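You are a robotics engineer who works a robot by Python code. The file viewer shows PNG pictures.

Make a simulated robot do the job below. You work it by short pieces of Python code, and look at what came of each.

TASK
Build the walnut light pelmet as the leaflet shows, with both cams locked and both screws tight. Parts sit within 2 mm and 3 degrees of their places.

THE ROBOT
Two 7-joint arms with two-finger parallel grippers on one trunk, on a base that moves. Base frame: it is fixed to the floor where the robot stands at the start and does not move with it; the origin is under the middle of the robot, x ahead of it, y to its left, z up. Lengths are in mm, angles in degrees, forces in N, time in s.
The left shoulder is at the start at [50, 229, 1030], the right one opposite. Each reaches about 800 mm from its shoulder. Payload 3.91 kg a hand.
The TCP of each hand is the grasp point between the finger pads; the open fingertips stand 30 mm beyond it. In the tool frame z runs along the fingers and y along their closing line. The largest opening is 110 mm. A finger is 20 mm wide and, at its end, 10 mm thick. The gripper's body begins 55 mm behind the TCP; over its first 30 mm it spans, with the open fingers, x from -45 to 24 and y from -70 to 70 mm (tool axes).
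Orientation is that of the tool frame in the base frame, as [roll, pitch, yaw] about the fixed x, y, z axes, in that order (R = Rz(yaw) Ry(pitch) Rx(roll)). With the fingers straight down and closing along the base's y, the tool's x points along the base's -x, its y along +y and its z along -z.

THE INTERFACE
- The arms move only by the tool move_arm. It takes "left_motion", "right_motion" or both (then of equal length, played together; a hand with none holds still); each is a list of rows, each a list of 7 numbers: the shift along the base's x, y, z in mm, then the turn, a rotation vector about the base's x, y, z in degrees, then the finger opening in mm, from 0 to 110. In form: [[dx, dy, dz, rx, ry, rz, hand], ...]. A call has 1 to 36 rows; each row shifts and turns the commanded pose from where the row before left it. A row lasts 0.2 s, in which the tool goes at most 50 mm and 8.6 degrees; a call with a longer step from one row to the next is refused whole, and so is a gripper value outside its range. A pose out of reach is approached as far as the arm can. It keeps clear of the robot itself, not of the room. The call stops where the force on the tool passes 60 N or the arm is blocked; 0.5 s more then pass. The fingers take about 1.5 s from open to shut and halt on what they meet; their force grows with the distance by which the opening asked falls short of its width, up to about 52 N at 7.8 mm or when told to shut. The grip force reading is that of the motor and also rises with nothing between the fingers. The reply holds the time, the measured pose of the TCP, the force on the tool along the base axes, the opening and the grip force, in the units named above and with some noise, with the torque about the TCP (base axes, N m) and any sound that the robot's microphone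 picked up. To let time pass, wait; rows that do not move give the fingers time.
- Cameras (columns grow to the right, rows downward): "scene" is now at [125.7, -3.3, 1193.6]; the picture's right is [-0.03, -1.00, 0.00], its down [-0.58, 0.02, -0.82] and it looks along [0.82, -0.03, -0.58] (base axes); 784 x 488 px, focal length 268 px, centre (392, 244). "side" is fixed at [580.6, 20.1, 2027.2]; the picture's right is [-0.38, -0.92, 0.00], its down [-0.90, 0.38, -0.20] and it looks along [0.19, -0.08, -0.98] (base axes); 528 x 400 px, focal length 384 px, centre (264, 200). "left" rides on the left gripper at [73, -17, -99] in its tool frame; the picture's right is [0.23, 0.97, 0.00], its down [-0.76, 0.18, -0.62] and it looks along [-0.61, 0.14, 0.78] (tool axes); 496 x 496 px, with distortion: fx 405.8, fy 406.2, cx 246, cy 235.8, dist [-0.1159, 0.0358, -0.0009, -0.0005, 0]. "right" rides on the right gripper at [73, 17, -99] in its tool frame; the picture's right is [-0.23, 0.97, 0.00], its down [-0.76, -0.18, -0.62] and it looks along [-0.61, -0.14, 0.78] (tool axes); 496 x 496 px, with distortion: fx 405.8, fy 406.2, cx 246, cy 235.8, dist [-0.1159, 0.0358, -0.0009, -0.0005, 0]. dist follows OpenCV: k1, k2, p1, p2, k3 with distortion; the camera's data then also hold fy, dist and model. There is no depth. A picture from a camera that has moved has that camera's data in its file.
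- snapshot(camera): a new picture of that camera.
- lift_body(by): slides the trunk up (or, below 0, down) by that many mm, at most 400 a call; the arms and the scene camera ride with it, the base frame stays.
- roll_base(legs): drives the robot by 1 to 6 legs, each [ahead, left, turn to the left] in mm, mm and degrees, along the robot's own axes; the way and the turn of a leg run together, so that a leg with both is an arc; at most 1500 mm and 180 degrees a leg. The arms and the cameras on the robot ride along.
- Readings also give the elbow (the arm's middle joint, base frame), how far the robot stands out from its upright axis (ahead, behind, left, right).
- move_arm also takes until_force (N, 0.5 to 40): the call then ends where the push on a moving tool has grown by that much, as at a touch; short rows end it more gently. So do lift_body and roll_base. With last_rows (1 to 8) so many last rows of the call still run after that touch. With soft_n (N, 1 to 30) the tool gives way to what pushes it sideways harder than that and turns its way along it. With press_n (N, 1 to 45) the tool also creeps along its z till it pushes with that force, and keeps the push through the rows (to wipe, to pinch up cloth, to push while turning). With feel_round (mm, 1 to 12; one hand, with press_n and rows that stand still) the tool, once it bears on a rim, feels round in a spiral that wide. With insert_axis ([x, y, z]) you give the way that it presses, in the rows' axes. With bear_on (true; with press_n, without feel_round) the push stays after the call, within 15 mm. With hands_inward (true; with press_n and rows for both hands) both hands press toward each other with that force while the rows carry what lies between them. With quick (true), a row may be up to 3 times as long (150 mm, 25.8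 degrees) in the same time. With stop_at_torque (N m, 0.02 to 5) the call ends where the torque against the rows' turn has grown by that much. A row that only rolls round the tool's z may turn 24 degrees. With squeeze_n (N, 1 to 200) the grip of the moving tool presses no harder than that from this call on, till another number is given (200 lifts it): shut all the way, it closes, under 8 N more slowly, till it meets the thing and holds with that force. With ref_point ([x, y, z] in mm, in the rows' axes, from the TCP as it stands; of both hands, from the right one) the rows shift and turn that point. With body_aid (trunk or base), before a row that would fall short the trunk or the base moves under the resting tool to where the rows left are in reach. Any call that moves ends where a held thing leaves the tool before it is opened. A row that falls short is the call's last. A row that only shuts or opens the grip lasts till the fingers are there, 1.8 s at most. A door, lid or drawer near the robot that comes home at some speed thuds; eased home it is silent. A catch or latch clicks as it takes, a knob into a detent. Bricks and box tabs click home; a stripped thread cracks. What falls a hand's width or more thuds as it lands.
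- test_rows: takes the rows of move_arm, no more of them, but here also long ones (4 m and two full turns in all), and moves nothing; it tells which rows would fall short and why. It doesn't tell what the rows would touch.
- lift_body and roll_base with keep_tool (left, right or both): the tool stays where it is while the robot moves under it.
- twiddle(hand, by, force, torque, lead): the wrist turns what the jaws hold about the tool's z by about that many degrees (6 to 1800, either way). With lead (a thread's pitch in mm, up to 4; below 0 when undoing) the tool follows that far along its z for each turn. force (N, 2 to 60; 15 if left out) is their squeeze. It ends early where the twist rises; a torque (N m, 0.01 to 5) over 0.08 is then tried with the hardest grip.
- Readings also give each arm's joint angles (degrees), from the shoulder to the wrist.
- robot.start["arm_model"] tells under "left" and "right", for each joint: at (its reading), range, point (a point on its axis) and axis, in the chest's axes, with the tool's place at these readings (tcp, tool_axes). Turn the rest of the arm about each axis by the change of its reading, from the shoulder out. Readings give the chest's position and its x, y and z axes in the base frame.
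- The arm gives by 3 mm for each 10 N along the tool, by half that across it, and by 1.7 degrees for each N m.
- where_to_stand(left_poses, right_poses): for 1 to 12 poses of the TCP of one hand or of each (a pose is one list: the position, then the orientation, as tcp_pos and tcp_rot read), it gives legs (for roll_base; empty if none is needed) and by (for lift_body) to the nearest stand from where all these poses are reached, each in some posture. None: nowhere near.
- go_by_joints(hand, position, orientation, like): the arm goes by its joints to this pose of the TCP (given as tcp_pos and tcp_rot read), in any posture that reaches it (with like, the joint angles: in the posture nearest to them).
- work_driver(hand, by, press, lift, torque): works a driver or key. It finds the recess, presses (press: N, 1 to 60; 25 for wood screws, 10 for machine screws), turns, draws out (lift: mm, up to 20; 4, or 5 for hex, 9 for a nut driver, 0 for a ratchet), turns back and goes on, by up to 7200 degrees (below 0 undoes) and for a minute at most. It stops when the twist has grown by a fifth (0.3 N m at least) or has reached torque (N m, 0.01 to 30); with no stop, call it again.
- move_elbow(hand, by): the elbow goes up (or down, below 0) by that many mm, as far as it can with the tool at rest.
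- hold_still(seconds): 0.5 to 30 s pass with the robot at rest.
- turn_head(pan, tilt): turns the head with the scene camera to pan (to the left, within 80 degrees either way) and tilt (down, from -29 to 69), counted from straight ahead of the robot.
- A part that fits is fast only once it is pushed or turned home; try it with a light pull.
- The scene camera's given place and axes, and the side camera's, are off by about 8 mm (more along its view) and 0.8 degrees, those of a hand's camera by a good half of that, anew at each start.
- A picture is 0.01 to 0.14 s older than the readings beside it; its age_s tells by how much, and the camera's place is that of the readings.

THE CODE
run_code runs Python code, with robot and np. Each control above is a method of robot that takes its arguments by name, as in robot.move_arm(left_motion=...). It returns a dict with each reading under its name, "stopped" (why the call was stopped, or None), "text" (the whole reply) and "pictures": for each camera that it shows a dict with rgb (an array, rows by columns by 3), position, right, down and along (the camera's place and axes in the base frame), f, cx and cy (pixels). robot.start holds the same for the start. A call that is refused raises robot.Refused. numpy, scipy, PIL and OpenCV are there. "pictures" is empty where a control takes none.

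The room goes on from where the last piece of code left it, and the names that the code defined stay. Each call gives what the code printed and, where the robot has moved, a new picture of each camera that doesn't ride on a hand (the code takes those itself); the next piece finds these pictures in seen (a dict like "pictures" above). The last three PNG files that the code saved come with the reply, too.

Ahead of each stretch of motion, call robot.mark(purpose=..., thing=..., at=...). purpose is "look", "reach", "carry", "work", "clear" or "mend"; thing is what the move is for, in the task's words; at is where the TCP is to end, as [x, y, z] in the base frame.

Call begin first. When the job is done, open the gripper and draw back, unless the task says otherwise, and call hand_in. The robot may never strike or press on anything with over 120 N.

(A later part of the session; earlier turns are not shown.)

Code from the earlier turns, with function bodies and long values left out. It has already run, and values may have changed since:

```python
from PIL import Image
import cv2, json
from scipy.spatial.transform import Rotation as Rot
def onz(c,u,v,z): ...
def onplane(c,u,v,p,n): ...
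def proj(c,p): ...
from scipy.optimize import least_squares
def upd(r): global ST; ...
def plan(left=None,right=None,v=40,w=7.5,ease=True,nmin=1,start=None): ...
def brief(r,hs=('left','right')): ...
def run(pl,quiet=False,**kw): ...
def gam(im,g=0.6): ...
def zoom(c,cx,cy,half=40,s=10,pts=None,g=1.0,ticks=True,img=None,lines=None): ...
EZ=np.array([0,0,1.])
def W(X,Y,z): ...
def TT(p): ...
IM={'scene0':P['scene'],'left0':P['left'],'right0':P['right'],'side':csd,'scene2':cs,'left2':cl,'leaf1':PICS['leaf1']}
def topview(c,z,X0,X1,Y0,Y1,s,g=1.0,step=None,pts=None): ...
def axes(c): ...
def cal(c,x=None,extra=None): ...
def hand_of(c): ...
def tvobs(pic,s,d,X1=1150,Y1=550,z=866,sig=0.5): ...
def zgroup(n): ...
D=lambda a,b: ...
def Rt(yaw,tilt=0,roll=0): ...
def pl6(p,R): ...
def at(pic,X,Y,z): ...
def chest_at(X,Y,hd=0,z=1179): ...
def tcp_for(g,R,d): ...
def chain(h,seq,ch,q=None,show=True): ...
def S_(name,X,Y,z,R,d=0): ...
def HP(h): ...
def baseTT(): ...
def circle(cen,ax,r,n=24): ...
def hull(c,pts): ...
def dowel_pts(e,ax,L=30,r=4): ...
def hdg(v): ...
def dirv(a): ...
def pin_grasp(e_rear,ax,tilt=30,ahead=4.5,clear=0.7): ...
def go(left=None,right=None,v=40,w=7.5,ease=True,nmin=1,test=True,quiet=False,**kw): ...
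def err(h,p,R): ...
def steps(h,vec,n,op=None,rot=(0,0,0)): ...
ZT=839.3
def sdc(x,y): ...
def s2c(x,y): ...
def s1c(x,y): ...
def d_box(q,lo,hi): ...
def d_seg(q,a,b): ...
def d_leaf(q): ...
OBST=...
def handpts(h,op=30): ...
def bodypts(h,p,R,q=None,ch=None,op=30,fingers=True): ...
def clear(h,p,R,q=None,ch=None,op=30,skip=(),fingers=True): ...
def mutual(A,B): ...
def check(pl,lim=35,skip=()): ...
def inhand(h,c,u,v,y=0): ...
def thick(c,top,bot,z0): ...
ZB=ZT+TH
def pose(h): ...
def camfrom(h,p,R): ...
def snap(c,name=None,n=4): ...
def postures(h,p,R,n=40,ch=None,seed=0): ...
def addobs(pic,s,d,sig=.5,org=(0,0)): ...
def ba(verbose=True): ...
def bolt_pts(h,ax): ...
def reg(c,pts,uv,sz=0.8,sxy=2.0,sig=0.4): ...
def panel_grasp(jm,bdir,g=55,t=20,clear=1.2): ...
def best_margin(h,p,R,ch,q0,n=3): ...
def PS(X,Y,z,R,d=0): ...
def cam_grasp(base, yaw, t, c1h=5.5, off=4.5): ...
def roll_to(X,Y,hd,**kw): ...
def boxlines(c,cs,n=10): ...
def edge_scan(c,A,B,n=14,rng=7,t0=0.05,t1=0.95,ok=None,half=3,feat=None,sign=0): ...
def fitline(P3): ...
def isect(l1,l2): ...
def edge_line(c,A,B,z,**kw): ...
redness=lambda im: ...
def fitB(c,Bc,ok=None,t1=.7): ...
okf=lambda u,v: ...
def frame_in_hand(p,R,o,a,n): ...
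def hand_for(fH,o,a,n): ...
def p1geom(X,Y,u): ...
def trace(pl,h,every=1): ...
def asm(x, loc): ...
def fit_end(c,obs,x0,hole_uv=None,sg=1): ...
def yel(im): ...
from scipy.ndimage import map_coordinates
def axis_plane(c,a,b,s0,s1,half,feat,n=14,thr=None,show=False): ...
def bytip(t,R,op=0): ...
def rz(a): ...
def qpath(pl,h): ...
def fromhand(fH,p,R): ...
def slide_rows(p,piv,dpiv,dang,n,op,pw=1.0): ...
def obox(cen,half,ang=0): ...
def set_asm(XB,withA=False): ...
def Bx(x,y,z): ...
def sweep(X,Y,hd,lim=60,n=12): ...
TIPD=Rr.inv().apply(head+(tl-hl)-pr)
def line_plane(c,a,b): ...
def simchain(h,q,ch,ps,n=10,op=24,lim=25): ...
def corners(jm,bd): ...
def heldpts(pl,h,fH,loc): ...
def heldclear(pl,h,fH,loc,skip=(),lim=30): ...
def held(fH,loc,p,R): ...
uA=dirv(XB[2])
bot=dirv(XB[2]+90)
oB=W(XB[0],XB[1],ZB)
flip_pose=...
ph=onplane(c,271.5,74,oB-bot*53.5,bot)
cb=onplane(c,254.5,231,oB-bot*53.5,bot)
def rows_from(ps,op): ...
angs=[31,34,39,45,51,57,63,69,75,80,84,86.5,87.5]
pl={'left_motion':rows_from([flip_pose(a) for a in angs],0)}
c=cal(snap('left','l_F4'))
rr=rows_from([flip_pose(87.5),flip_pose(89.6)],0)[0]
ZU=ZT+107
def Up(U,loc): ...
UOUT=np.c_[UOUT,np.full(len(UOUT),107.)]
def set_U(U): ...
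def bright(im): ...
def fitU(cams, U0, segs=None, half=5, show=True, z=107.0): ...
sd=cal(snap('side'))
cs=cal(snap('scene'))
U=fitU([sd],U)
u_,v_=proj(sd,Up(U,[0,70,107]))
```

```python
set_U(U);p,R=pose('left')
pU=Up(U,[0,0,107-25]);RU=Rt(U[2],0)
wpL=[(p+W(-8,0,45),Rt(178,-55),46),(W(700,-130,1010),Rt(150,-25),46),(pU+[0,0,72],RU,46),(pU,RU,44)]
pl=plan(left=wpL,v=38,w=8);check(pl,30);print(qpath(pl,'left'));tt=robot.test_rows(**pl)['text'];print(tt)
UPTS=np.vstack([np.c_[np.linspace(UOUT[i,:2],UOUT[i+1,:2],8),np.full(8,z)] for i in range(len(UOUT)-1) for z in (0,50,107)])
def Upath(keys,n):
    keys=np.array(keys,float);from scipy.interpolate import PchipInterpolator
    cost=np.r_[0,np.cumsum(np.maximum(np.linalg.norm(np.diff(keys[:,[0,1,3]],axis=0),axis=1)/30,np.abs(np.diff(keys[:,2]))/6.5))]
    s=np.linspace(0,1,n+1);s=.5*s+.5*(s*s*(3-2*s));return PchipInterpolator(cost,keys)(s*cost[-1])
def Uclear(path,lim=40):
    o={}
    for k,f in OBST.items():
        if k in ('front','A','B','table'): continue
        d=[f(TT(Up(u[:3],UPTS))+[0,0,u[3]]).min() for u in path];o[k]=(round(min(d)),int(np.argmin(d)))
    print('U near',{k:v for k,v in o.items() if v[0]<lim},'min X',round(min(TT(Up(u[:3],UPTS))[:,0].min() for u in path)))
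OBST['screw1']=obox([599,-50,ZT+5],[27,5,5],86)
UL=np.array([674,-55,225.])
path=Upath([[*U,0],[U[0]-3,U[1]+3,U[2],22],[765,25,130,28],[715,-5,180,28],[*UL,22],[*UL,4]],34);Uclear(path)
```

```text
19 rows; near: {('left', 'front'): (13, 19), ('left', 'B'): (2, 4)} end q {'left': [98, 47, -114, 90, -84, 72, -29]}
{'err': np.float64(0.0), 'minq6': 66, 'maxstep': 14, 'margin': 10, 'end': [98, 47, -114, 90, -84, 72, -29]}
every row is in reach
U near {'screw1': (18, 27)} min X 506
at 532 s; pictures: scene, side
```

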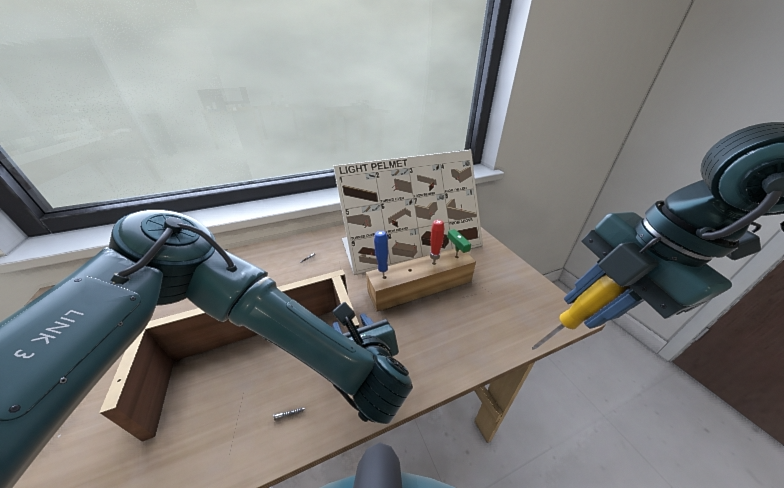

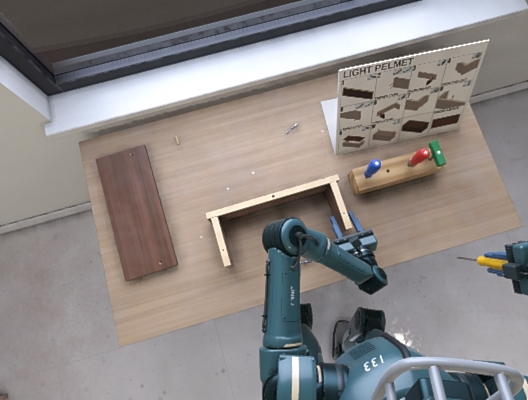

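```python
wpL=[(p+W(-5,0,72),Rt(180,-52),46),(W(705,-125,1015),Rt(150,-25),46),(pU+[0,0,72],RU,46),(pU,RU,44)]
pl=plan(left=wpL,v=38,w=8);check(pl,30);print(qpath(pl,'left'));tt=robot.test_rows(**pl)['text'];print(tt)
if 'short' not in tt:
    robot.mark(purpose="reach",thing="front board",at=[float(x) for x in pU])
    r=run(pl);err('left',pU,RU)
    c=cal(snap('left','l_U1'));Image.fromarray(zoom(c,248,248,248,2,lines=[proj(c,Up(U,np.linspace([-100,b,107],[60,b,107],10))) for b in (-9,9)],pts=proj(c,[Up(U,[0,0,107])]))).save('b.png')
```

```text
19 rows; near: {('left', 'front'): (13, 19), ('left', 'B'): (14, 2)} end q {'left': [96, 48, -111, 90, -86, 73, -29]}
{'err': np.float64(0.0), 'minq6': 68, 'maxstep': 14, 'margin': 10, 'end': [96, 48, -111, 90, -86, 73, -29]}
every row is in reach
t=536.0 stopped=None
 left: p=[794.0, -99.3, 918.1] r=[-179.4, 0.2, -95.6] F=[-0.3, -0.2, -0.4] T=[0.03, 0.0, 0.0] open=44.8 grip=0.2 q=[96.7, 47.6, -113.3, 90.1, -85.8, 71.7, -28.4]
 >> left joints allow a turn about the tool's z of: [140.0, -200.0] | stops so far: 1
left err T [-1.54, -1.09, -3.49] rot [0.11, -0.52, -0.24]
zoom origin 0 0 scale 2
at 536 s; pictures: scene, side, b.png
```

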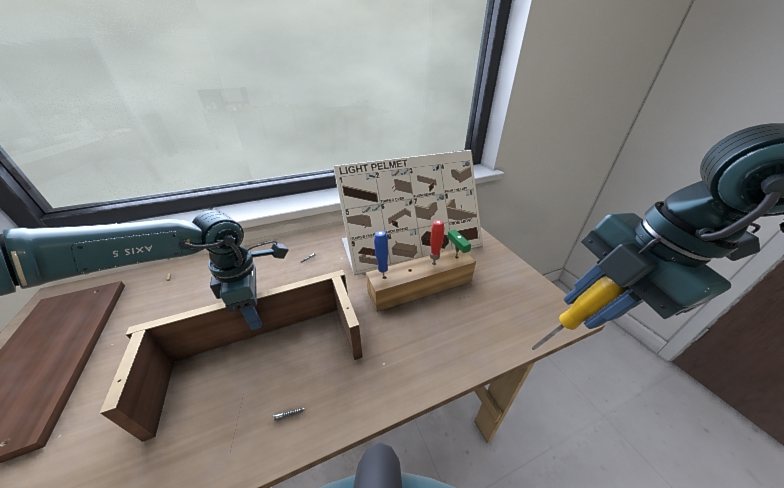

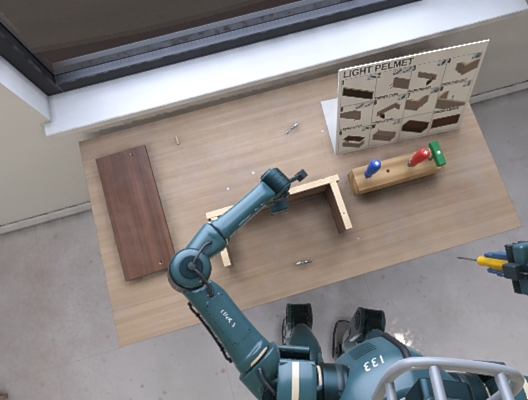

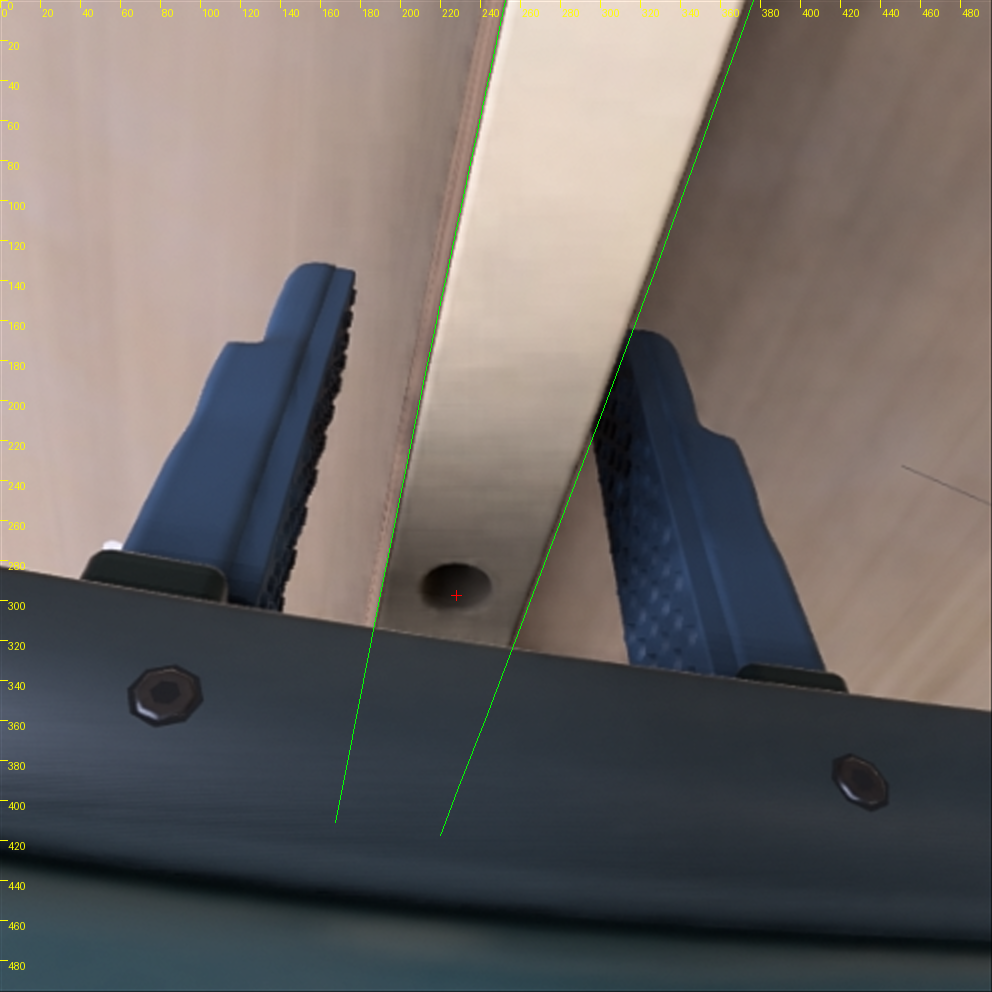

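```python
r=run({'left_motion':steps('left',W(1.3,0,0),1,30)+steps('left',[0,0,0],2,0)})
p,R=pose('left');c=cal(snap('left','l_U2'))
hc=onz(c,228,293.5,ZU)
def hand_at(u,U0=U.copy(),p=p,R=R):
    Q=rz(u[2]-U0[2]);return W(u[0],u[1],u[3])+Q.apply(p-W(U0[0],U0[1],0)),Q*R
path=Upath([[*U,0],[U[0]-3,U[1]+3,U[2],24],[765,25,130,32],[715,-5,180,32],[*UL,26],[*UL,7]],34)
rowsL=rows_from([hand_at(u) for u in path],0);A_=np.array(rowsL);print(np.linalg.norm(A_[:,:3],axis=1).max(),np.linalg.norm(A_[:,3:6],axis=1).max())
camA=Up(UL,[187.85,33.3,34]);nA=dirv(UL[2]);print(TT(camA))
Rl=Rt(225,-90)*rz(90);pR,RR=pose('right')
wpR=[bytip(W(500,-385,925),Rt(235,-47)*rz(115)),bytip(W(500,-305,895),Rt(238,-74)*rz(100)),bytip(camA+nA*60+[0,0,4],Rl)]
plR=plan(right=wpR,v=30,w=6);nR=len(plR['right_motion']);print(nR,qpath(plR,'right'))
pl={'left_motion':rowsL,'right_motion':[[0,0,0,0,0,0,0]]*(34-nR)+plR['right_motion']}
check(pl,50,skip=('front','A','B'));print(qpath(pl,'left'));tt=robot.test_rows(**pl)['text'];print(tt)
# driver against the turning assembly
pr_,Rr_=pose('right');dm=[]
for row,u in zip(pl['right_motion'],path[1:]):
    pr_=pr_+row[:3];Rr_=Rot.from_rotvec(row[3:6],degrees=True)*Rr_
    D=np.array([pr_+Rr_.apply([0,0,z]) for z in np.linspace(0,145,8)]);P=Up(u[:3],UPTS)+[0,0,u[3]];dm.append(np.linalg.norm(D[:,None]-P[None],axis=2).min())
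print('driver to U',round(min(dm)))
```

```text
t=537.1 stopped=None
 left: p=[795.3, -99.5, 917.9] r=[-180.0, 0.0, -95.4] F=[-0.7, -0.8, -0.1] T=[-0.15, 0.01, 0.12] open=18.0 grip=52.2 q=[96.5, 47.4, -113.1, 89.3, -85.2, 72.0, -28.9]
 >> left joints allow a turn about the tool's z of: [140.0, -200.0] | stops so far: 1
13.170023330465146 6.260754695242697
[ 564.7 -211.4  873.3]
19 {'err': np.float64(0.0), 'minq6': 41, 'maxstep': 22, 'margin': 11, 'end': [56, 74, -128, 116, 44, 51, -98]}
34 rows; near: {} end q {'left': [100, 47, -116, 116, -92, 71, 132], 'right': [56, 74, -128, 116, 44, 51, -98]}
{'err': np.float64(0.0), 'minq6': 71, 'maxstep': 8, 'margin': 27, 'end': [100, 47, -116, 116, -92, 71, 132]}
every row is in reach
driver to U 58
at 537 s; pictures: scene, side
```

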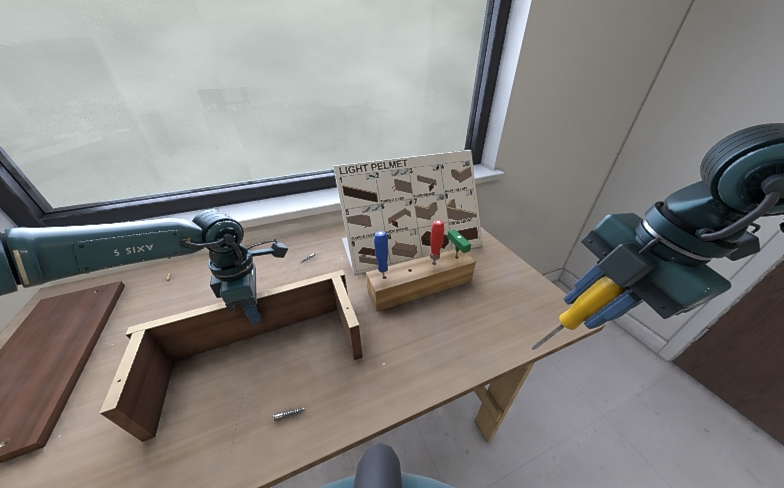

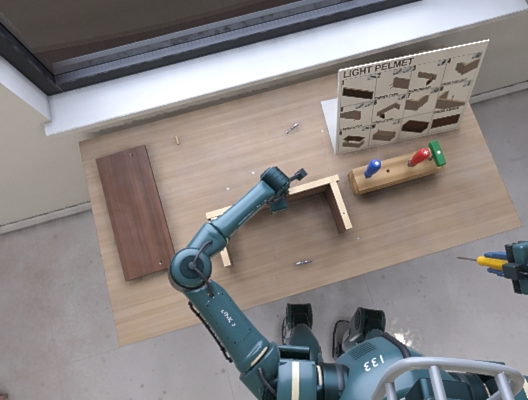

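```python
robot.mark(purpose="carry",thing="assembly, to bring the second cam to the table's edge",at=[float(x) for x in hand_at([*UL,0])[0]])
r=run(pl)
sd=cal(snap('side'));cs=cal(snap('scene'))
u_,v_=proj(cs,W(600,-100,ZT));Image.fromarray(zoom(cs,u_,v_-20,(90,60),6,g=.7)).save('a.png')
err('left',*hand_at([*UL,0]))
```

```text
t=544.5 stopped=None
 left: p=[665.9, -129.3, 925.3] r=[-179.7, 0.2, 38.6] F=[0.1, -0.7, -8.9] T=[0.25, 0.19, 0.01] open=18.0 grip=52.3 q=[102.1, 46.6, -117.5, 115.5, -90.0, 69.7, 131.5]
 right: p=[379.5, -403.4, 876.9] r=[-90.1, 0.2, -51.7] F=[-0.3, -0.6, -1.4] T=[-0.01, 0.02, -0.02] open=26.4 grip=51.8 q=[53.2, 75.5, -123.8, 116.7, 43.3, 49.8, -97.2]
 >> left joints allow a turn about the tool's z of: [300.0, -40.0] | right joints allow a turn about the tool's z of: [270.0, -80.0] | stops so far: 1
zoom origin 229 322 scale 6
left err T [1.77, 1.88, 7.78] rot [0.1, 0.33, 0.05]
at 545 s; pictures: scene, side, a.png
```

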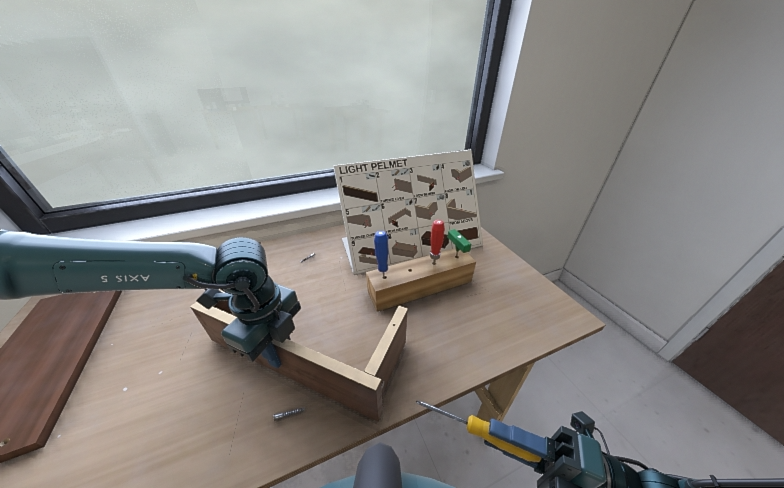

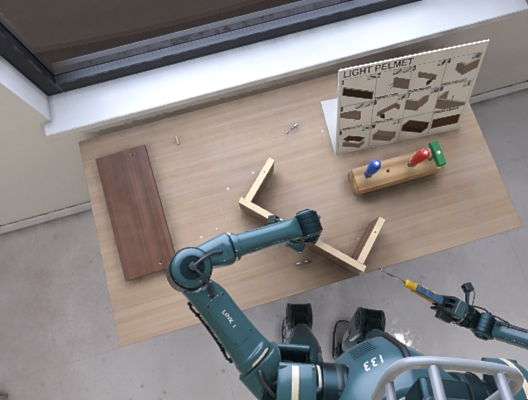

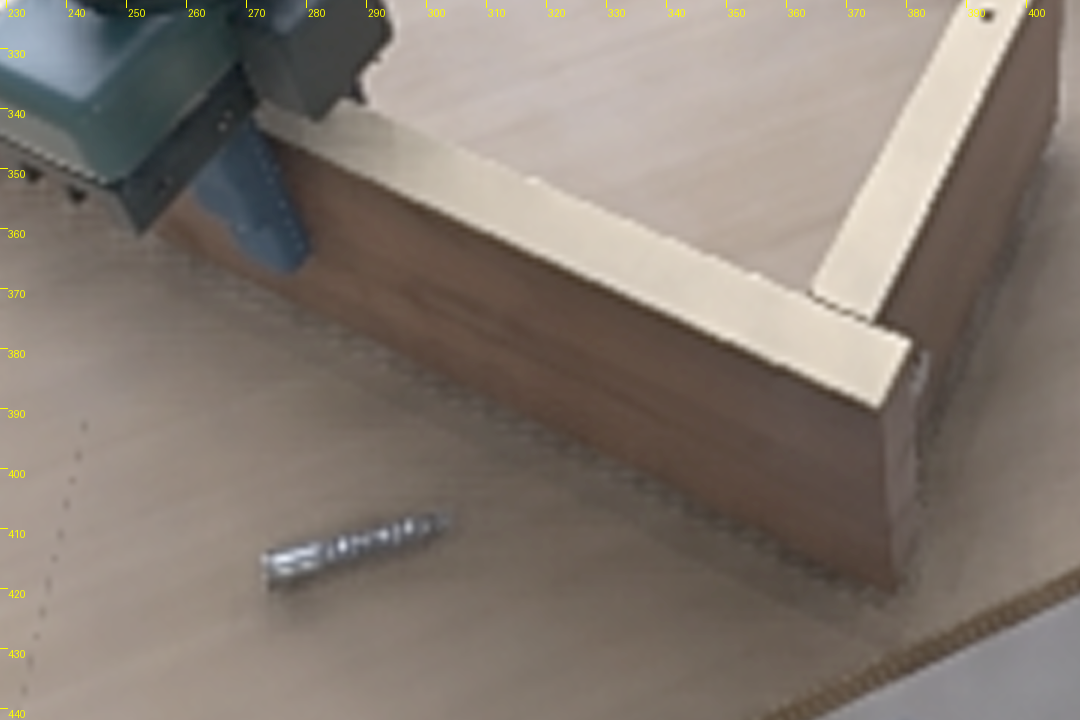

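```python
r=run({'left_motion':steps('left',[0,0,-7],3,0)},quiet=True)
robot.mark(purpose="work",thing="hold the assembly down",at=[float(x) for x in hand_at([*UL,0])[0]])
r=run({'left_motion':steps('left',[0,0,0],6,0)},press_n=22,bear_on=True)
sd=cal(snap('side'));cs=cal(snap('scene'));Uf=fitU([sd],UL);U=fitU([cs,sd],Uf);set_U(U)
camA=Up(U,[187.85,33.3,34]);nA=dirv(U[2])
c=cal(snap('right','lockA1'));p,R=pose('right')
u_,v_=proj(c,camA);Image.fromarray(zoom(c,u_,v_+15,50,10,pts=proj(c,[camA,p+R.apply(TIPD)]),g=.7)).save('b.png');print(u_,v_)
Image.fromarray(zoom(c,248,248,248,2,g=.7)).save('a.png')
```

```text
t=546.9 stopped=None
 left: p=[666.5, -130.2, 918.3] r=[179.9, 0.0, 38.4] F=[1.0, 3.2, 12.5] T=[0.23, 0.19, 0.01] open=18.0 grip=52.1 q=[100.9, 46.2, -117.6, 114.9, -91.3, 68.8, 131.8]
 >> left joints allow a turn about the tool's z of: [300.0, -40.0] | stops so far: 1
U [676.27, -54.77, 224.9] 42 rms 1.19
U [676.38, -54.62, 224.86] 73 rms 0.9
zoom origin 202 9 scale 10
251.89745054764634 44.156426336174604
zoom origin 0 0 scale 2
at 547 s; pictures: scene, side, b.png, a.png
```

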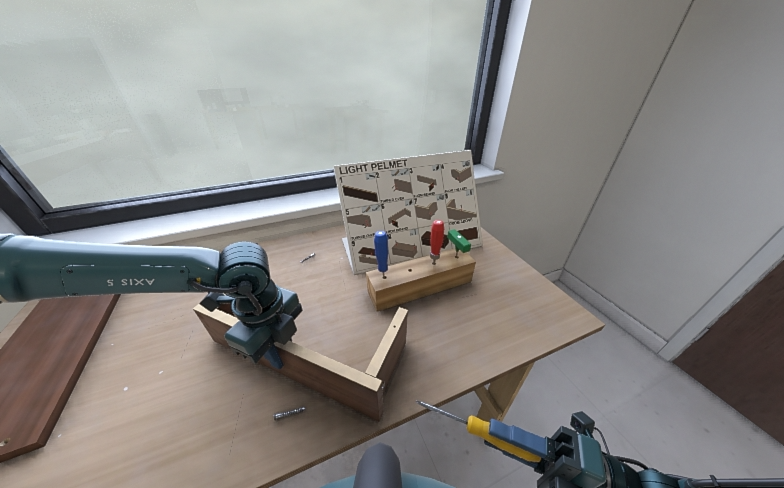

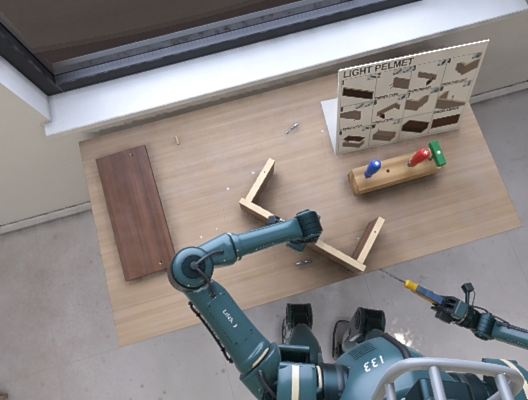

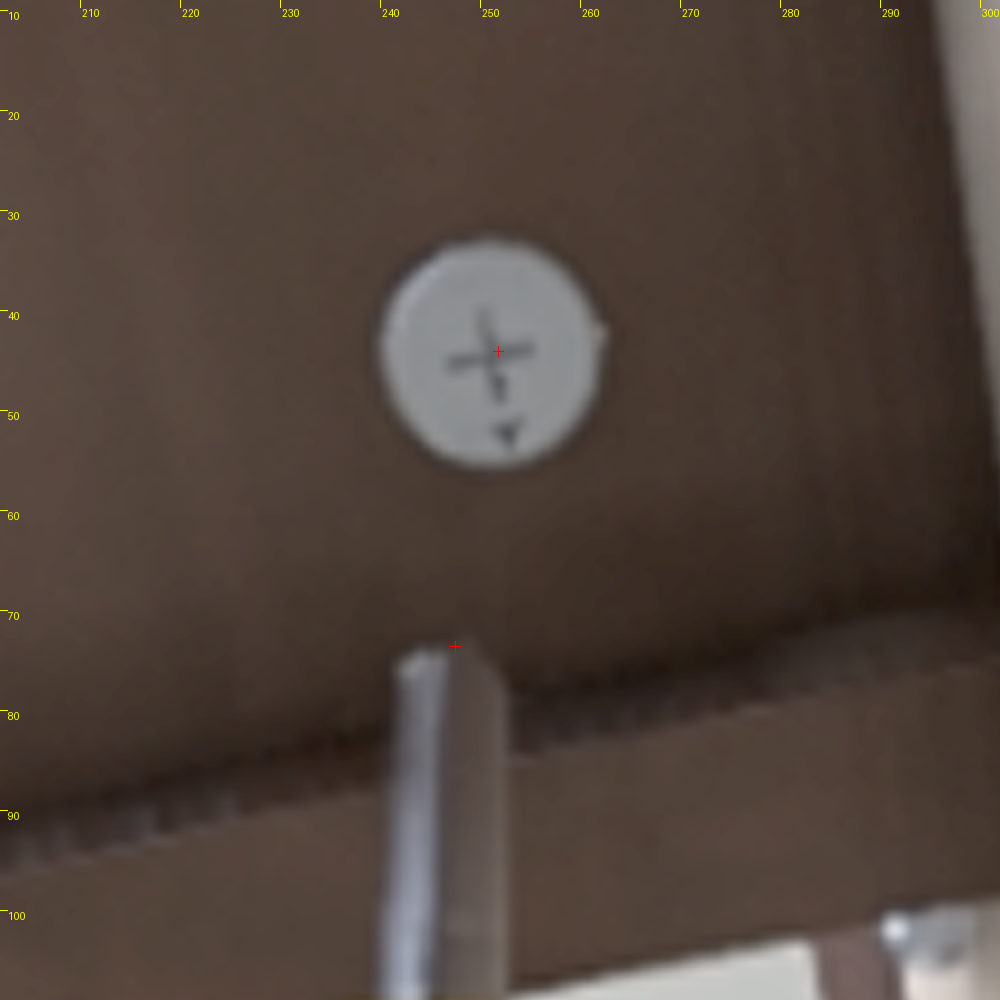

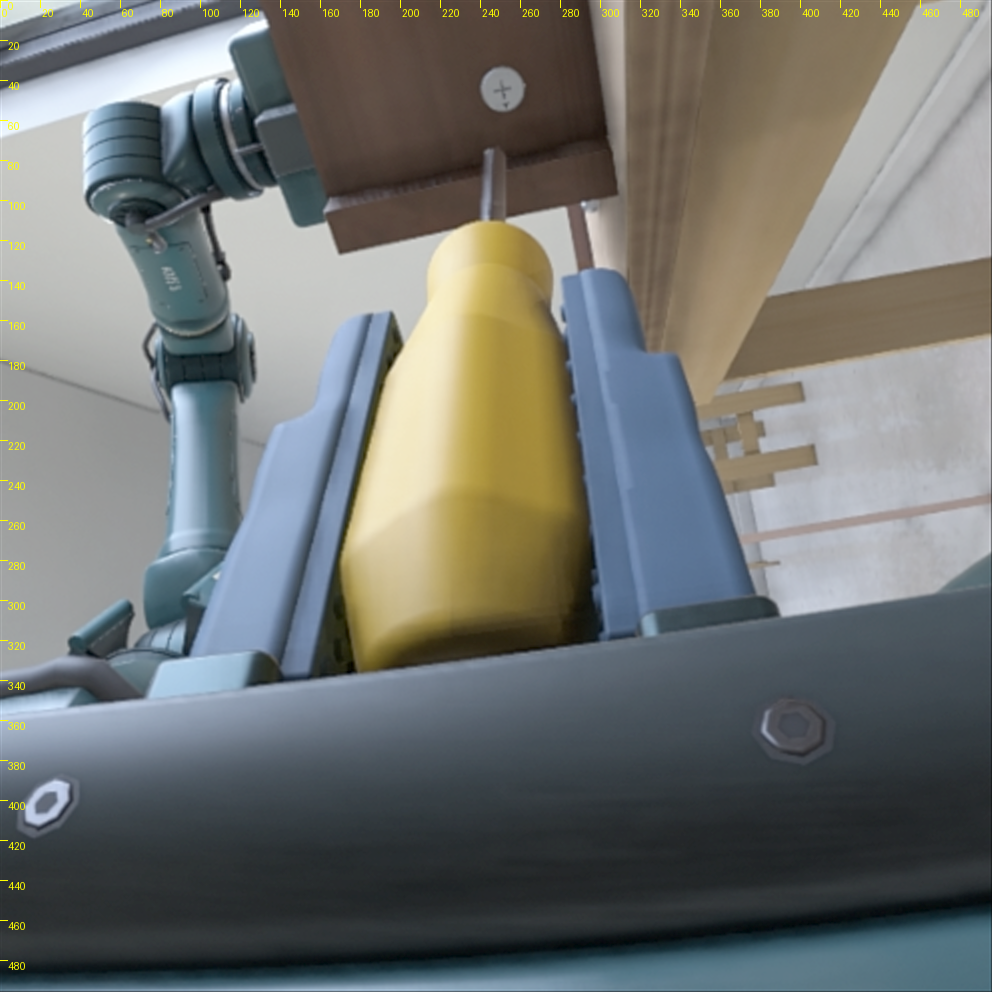

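```python
camA=onplane(c,251.2,44.6,camA,nA)
Rl=Rt(U[2],-90)*rz(90)
print('roll clearance',min(clear('right',camA-nA*3-(Rl*rz(a)).apply(TIPD),Rl*rz(a),op=27)['table'] for a in range(0,360,10)))
tg=bytip(camA+nA*6,Rl)
robot.mark(purpose="reach",thing="cam of the second end panel",at=[float(x) for x in tg[0]])
r=go(right=[tg],v=18,nmin=4);err('right',*tg[:2])
c=cal(snap('right','lockA2'));p,R=pose('right')
u_,v_=proj(c,camA);Image.fromarray(zoom(c,u_,v_+10,35,14,pts=proj(c,[camA,p+R.apply(TIPD),p+R.apply(TIPD+[0,0,6])]),g=.7)).save('b.png');print(proj(c,[camA,p+R.apply(TIPD),p+R.apply(TIPD+[0,0,6])]))
```

```text
roll clearance 18.305834463325553
t=548.4 stopped=None
 right: p=[423.1, -368.7, 875.9] r=[-90.1, 0.1, -51.6] F=[0.7, 0.0, -0.3] T=[-0.01, 0.01, -0.04] open=26.4 grip=51.8 q=[50.8, 67.1, -117.8, 117.2, 52.7, 43.3, -103.9]
 >> right joints allow a turn about the tool's z of: [280.0, -160.0] | stops so far: 1
right err T [1.61, -0.02, 2.22] rot [-0.01, 0.15, 0.02]
zoom origin 216 47 scale 14
[[251.2  72.3]
 [247.6  73.7]
 [247.6  70.6]]
at 548 s; pictures: scene, side, b.png
```

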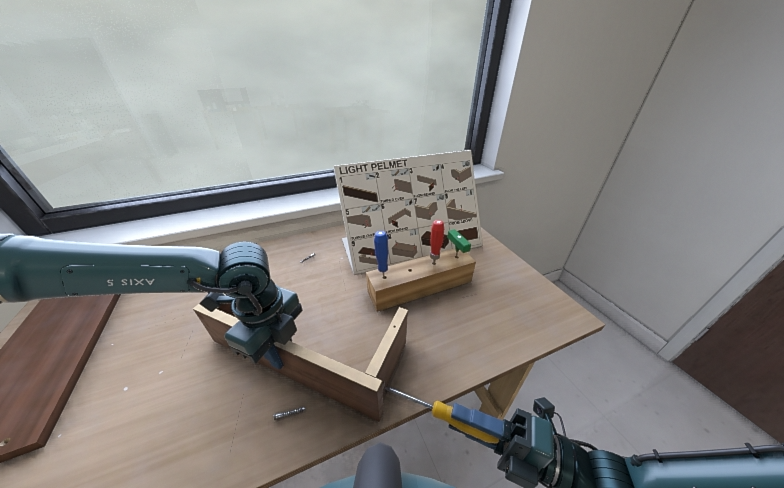

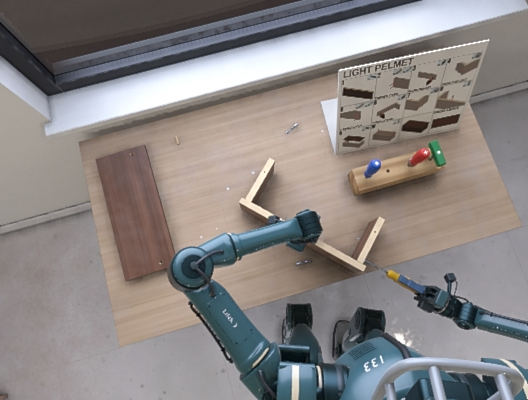

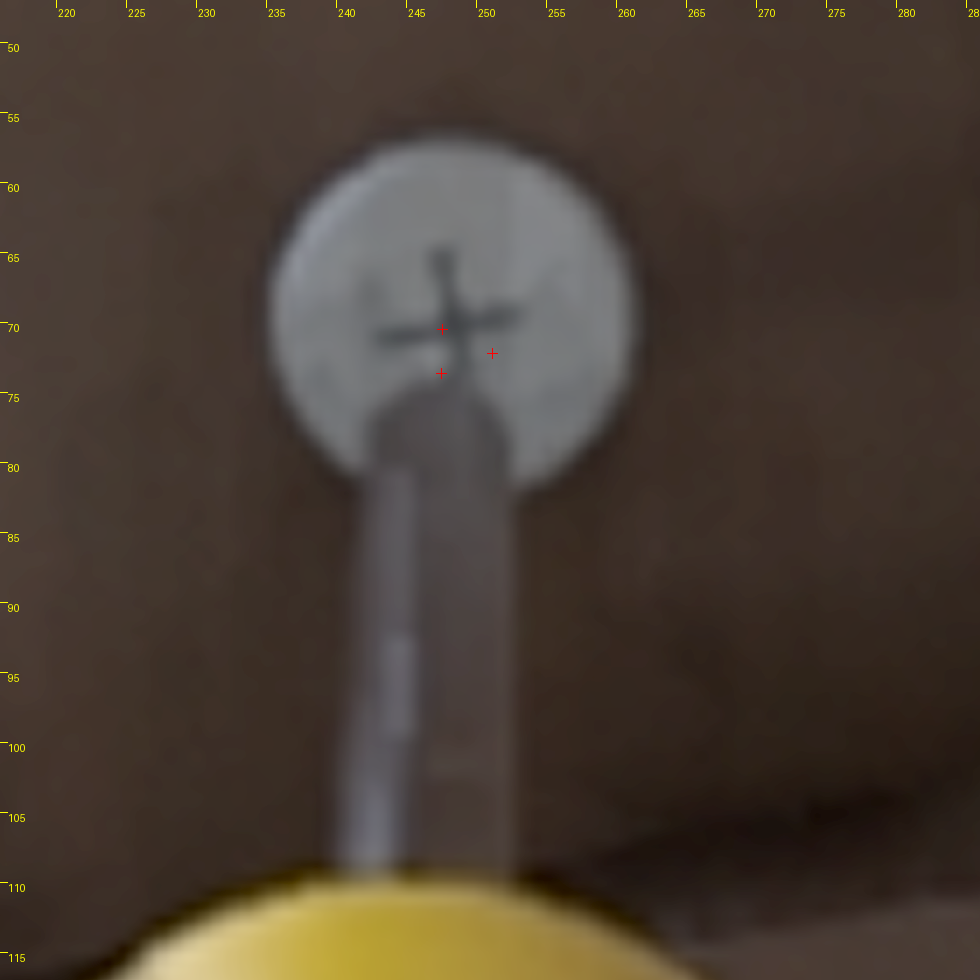

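```python
robot.mark(purpose="work",thing="lock the cam of the second end panel",at=[float(x) for x in p-nA*9])
r=upd(robot.work_driver(hand="right",by=210,press=16,lift=5));brief(r)
c=cal(snap('right','lockA3'));p,R=pose('right')
u_,v_=proj(c,p+R.apply(TIPD));Image.fromarray(zoom(c,u_,v_+10,40,12,g=.7)).save('b.png')
Image.fromarray(zoom(c,248,248,248,2,g=.8)).save('a.png')
cs=cal(snap('scene'));Image.fromarray(zoom(cs,370,375,(30,25),14,g=.8)).save('c.png')
print((p+R.apply(TIPD)-camA)@nA)
```

```text
t=612.2 stopped=the twist has grown
 left: p=[668.2, -130.9, 918.7] r=[179.9, 0.0, 38.5] F=[4.3, 4.7, 13.1] T=[0.29, 0.24, 0.11] open=18.0 grip=51.5 q=[100.7, 46.2, -117.6, 114.6, -91.4, 68.7, 131.7]
 right: p=[430.2, -363.9, 873.3] r=[88.0, -53.5, 130.4] F=[-2.7, -0.8, -0.6] T=[0.04, -0.02, -0.02] open=26.4 grip=51.4 q=[50.1, 65.0, -117.1, 115.4, 52.5, 44.4, 130.0]
 >> stops so far: 1 | turned: 91.0 | stopped: the twist has grown
zoom origin 208 44 scale 12
zoom origin 0 0 scale 2
zoom origin 340 350 scale 14
-3.2633288909392455
at 612 s; pictures: scene, side, b.png, a.png, c.png
```

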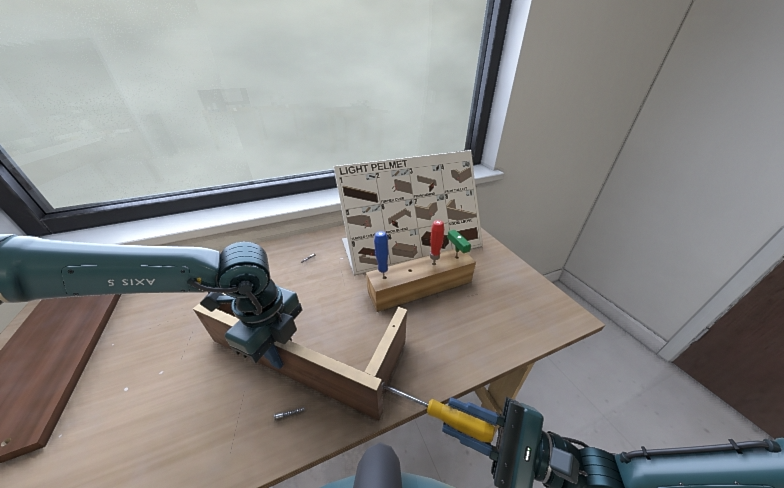

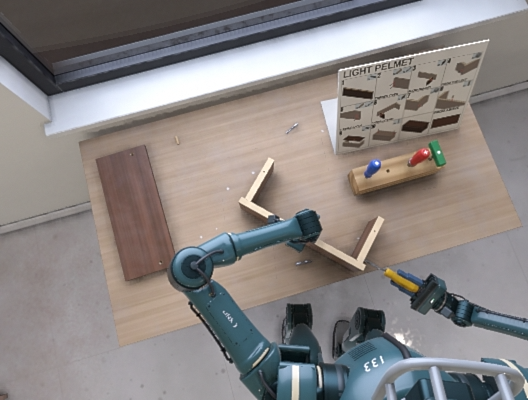

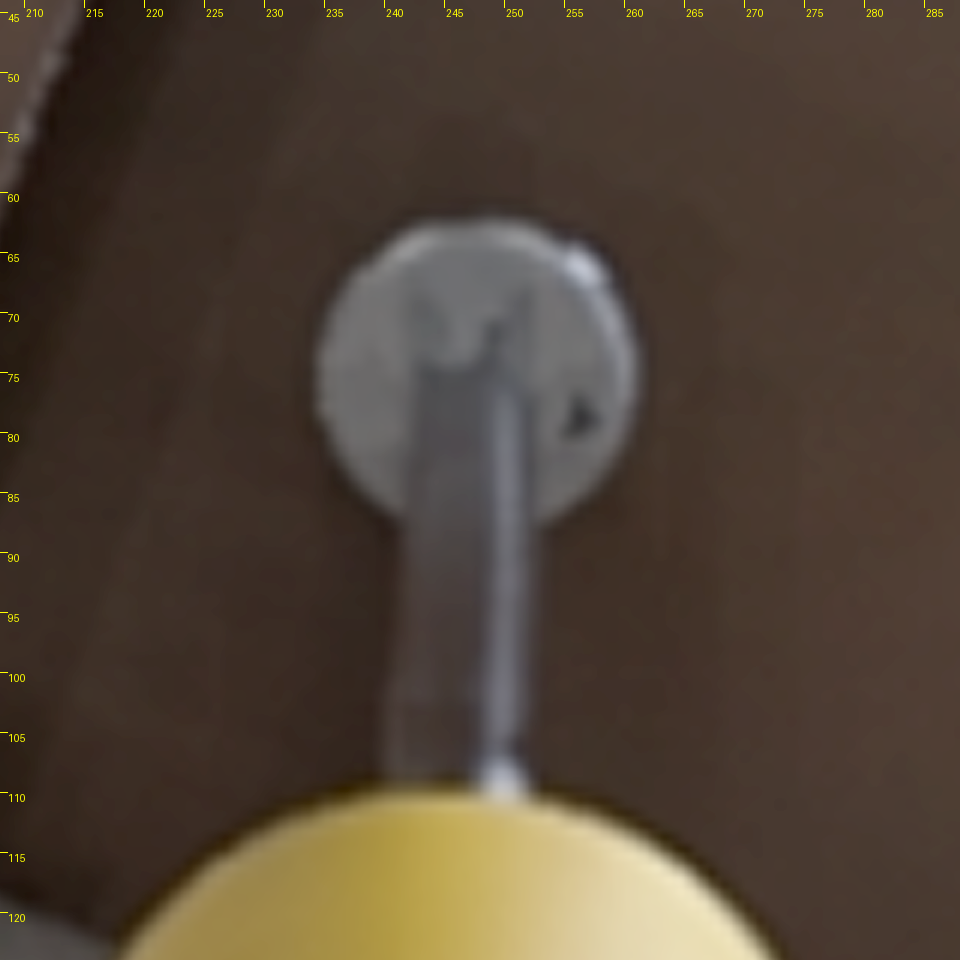

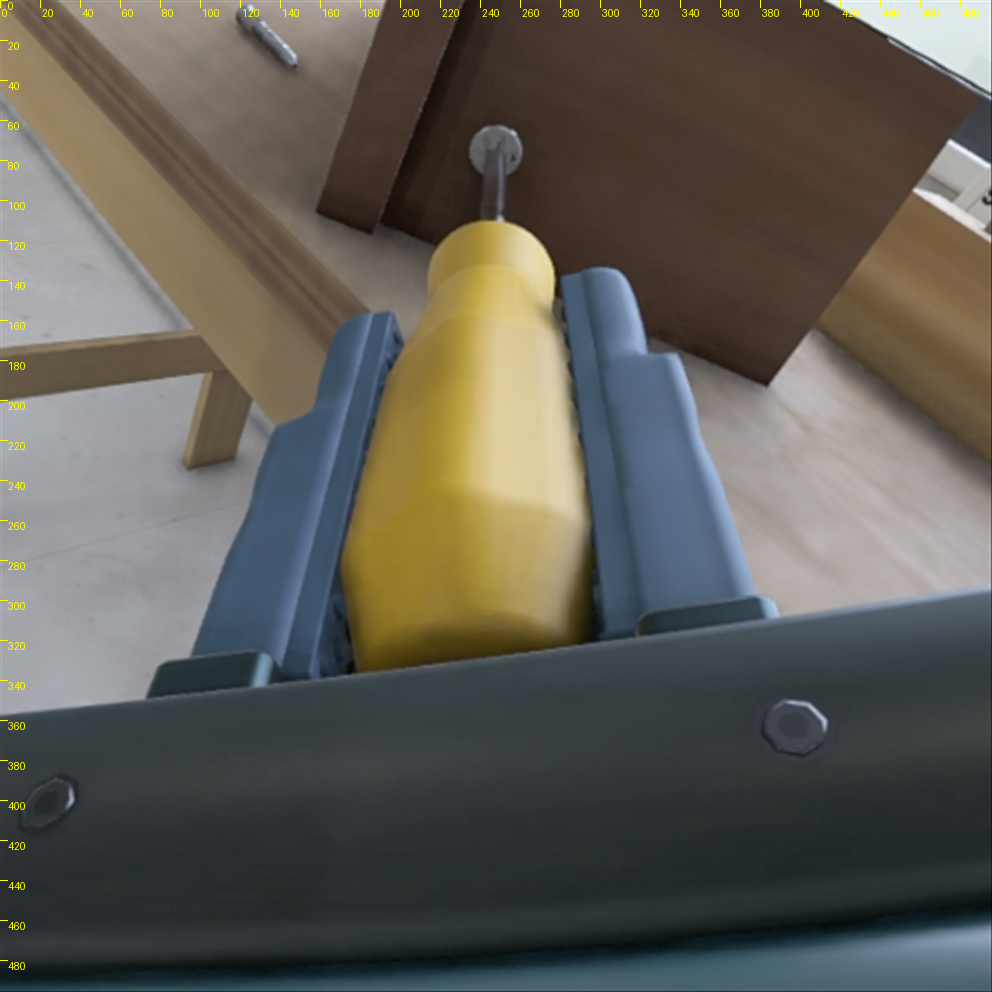

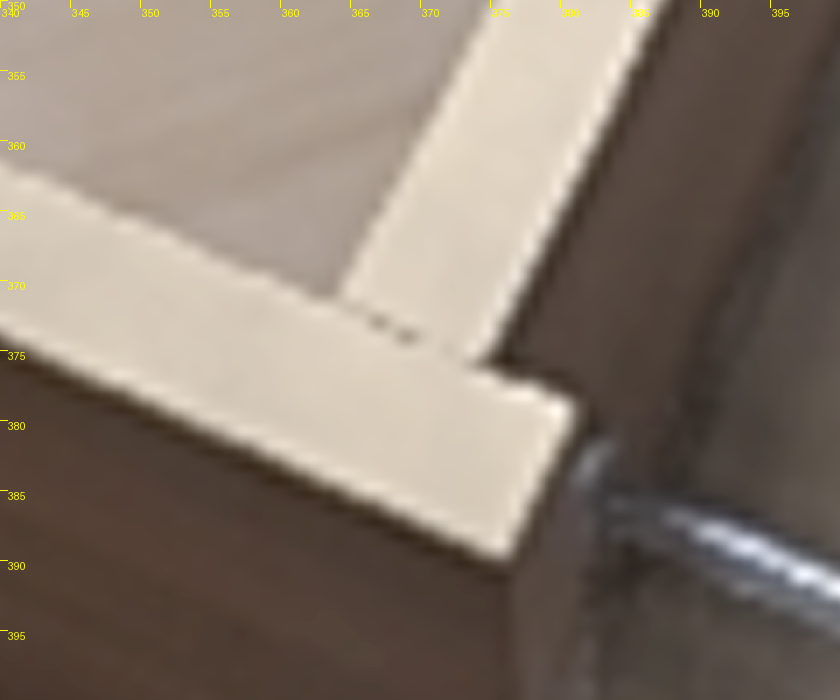

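```python
pl0=camA-nA*1.5;back=dirv(U[2]+90)
def cam_angle(c,ctr,arw,pl0,nrm,toward):
    a=onplane(c,*arw,pl0,nrm)-onplane(c,*ctr,pl0,nrm);cw=np.cross(-nrm,toward);return np.degrees(np.arctan2(a@cw,a@toward))%360
print('now',cam_angle(c,(247.7,75.3),(256.6,78.9),pl0,nA,-back),'before',cam_angle(cal(IM['lockA1']),(251.2,44.6),(252.9,52.5),camA,nA,-back))
a=onplane(c,249.5,70.8,pl0,nA)-onplane(c,247.7,75.3,pl0,nA);print('upper arm from vertical',np.degrees(np.arctan2(a@back,a[2])))
```

```text
now 177.5857676004174 before 359.60428088217395
upper arm from vertical -2.343200080635561
at 612 s; pictures: none, as the robot has not moved
```

```python
im=IM['leaf1']['rgb'][::-1,::-1]
Image.fromarray(gam(cv2.resize(im[150:],None,fx=3,fy=3,interpolation=cv2.INTER_CUBIC),.6)).save('a.png')
cs=cal(snap('scene'));Image.fromarray(zoom(cs,410,212,(80,65),8,g=.8)).save('b.png')
```

```text
zoom origin 330 147 scale 8
at 612 s; pictures: a.png, b.png
```

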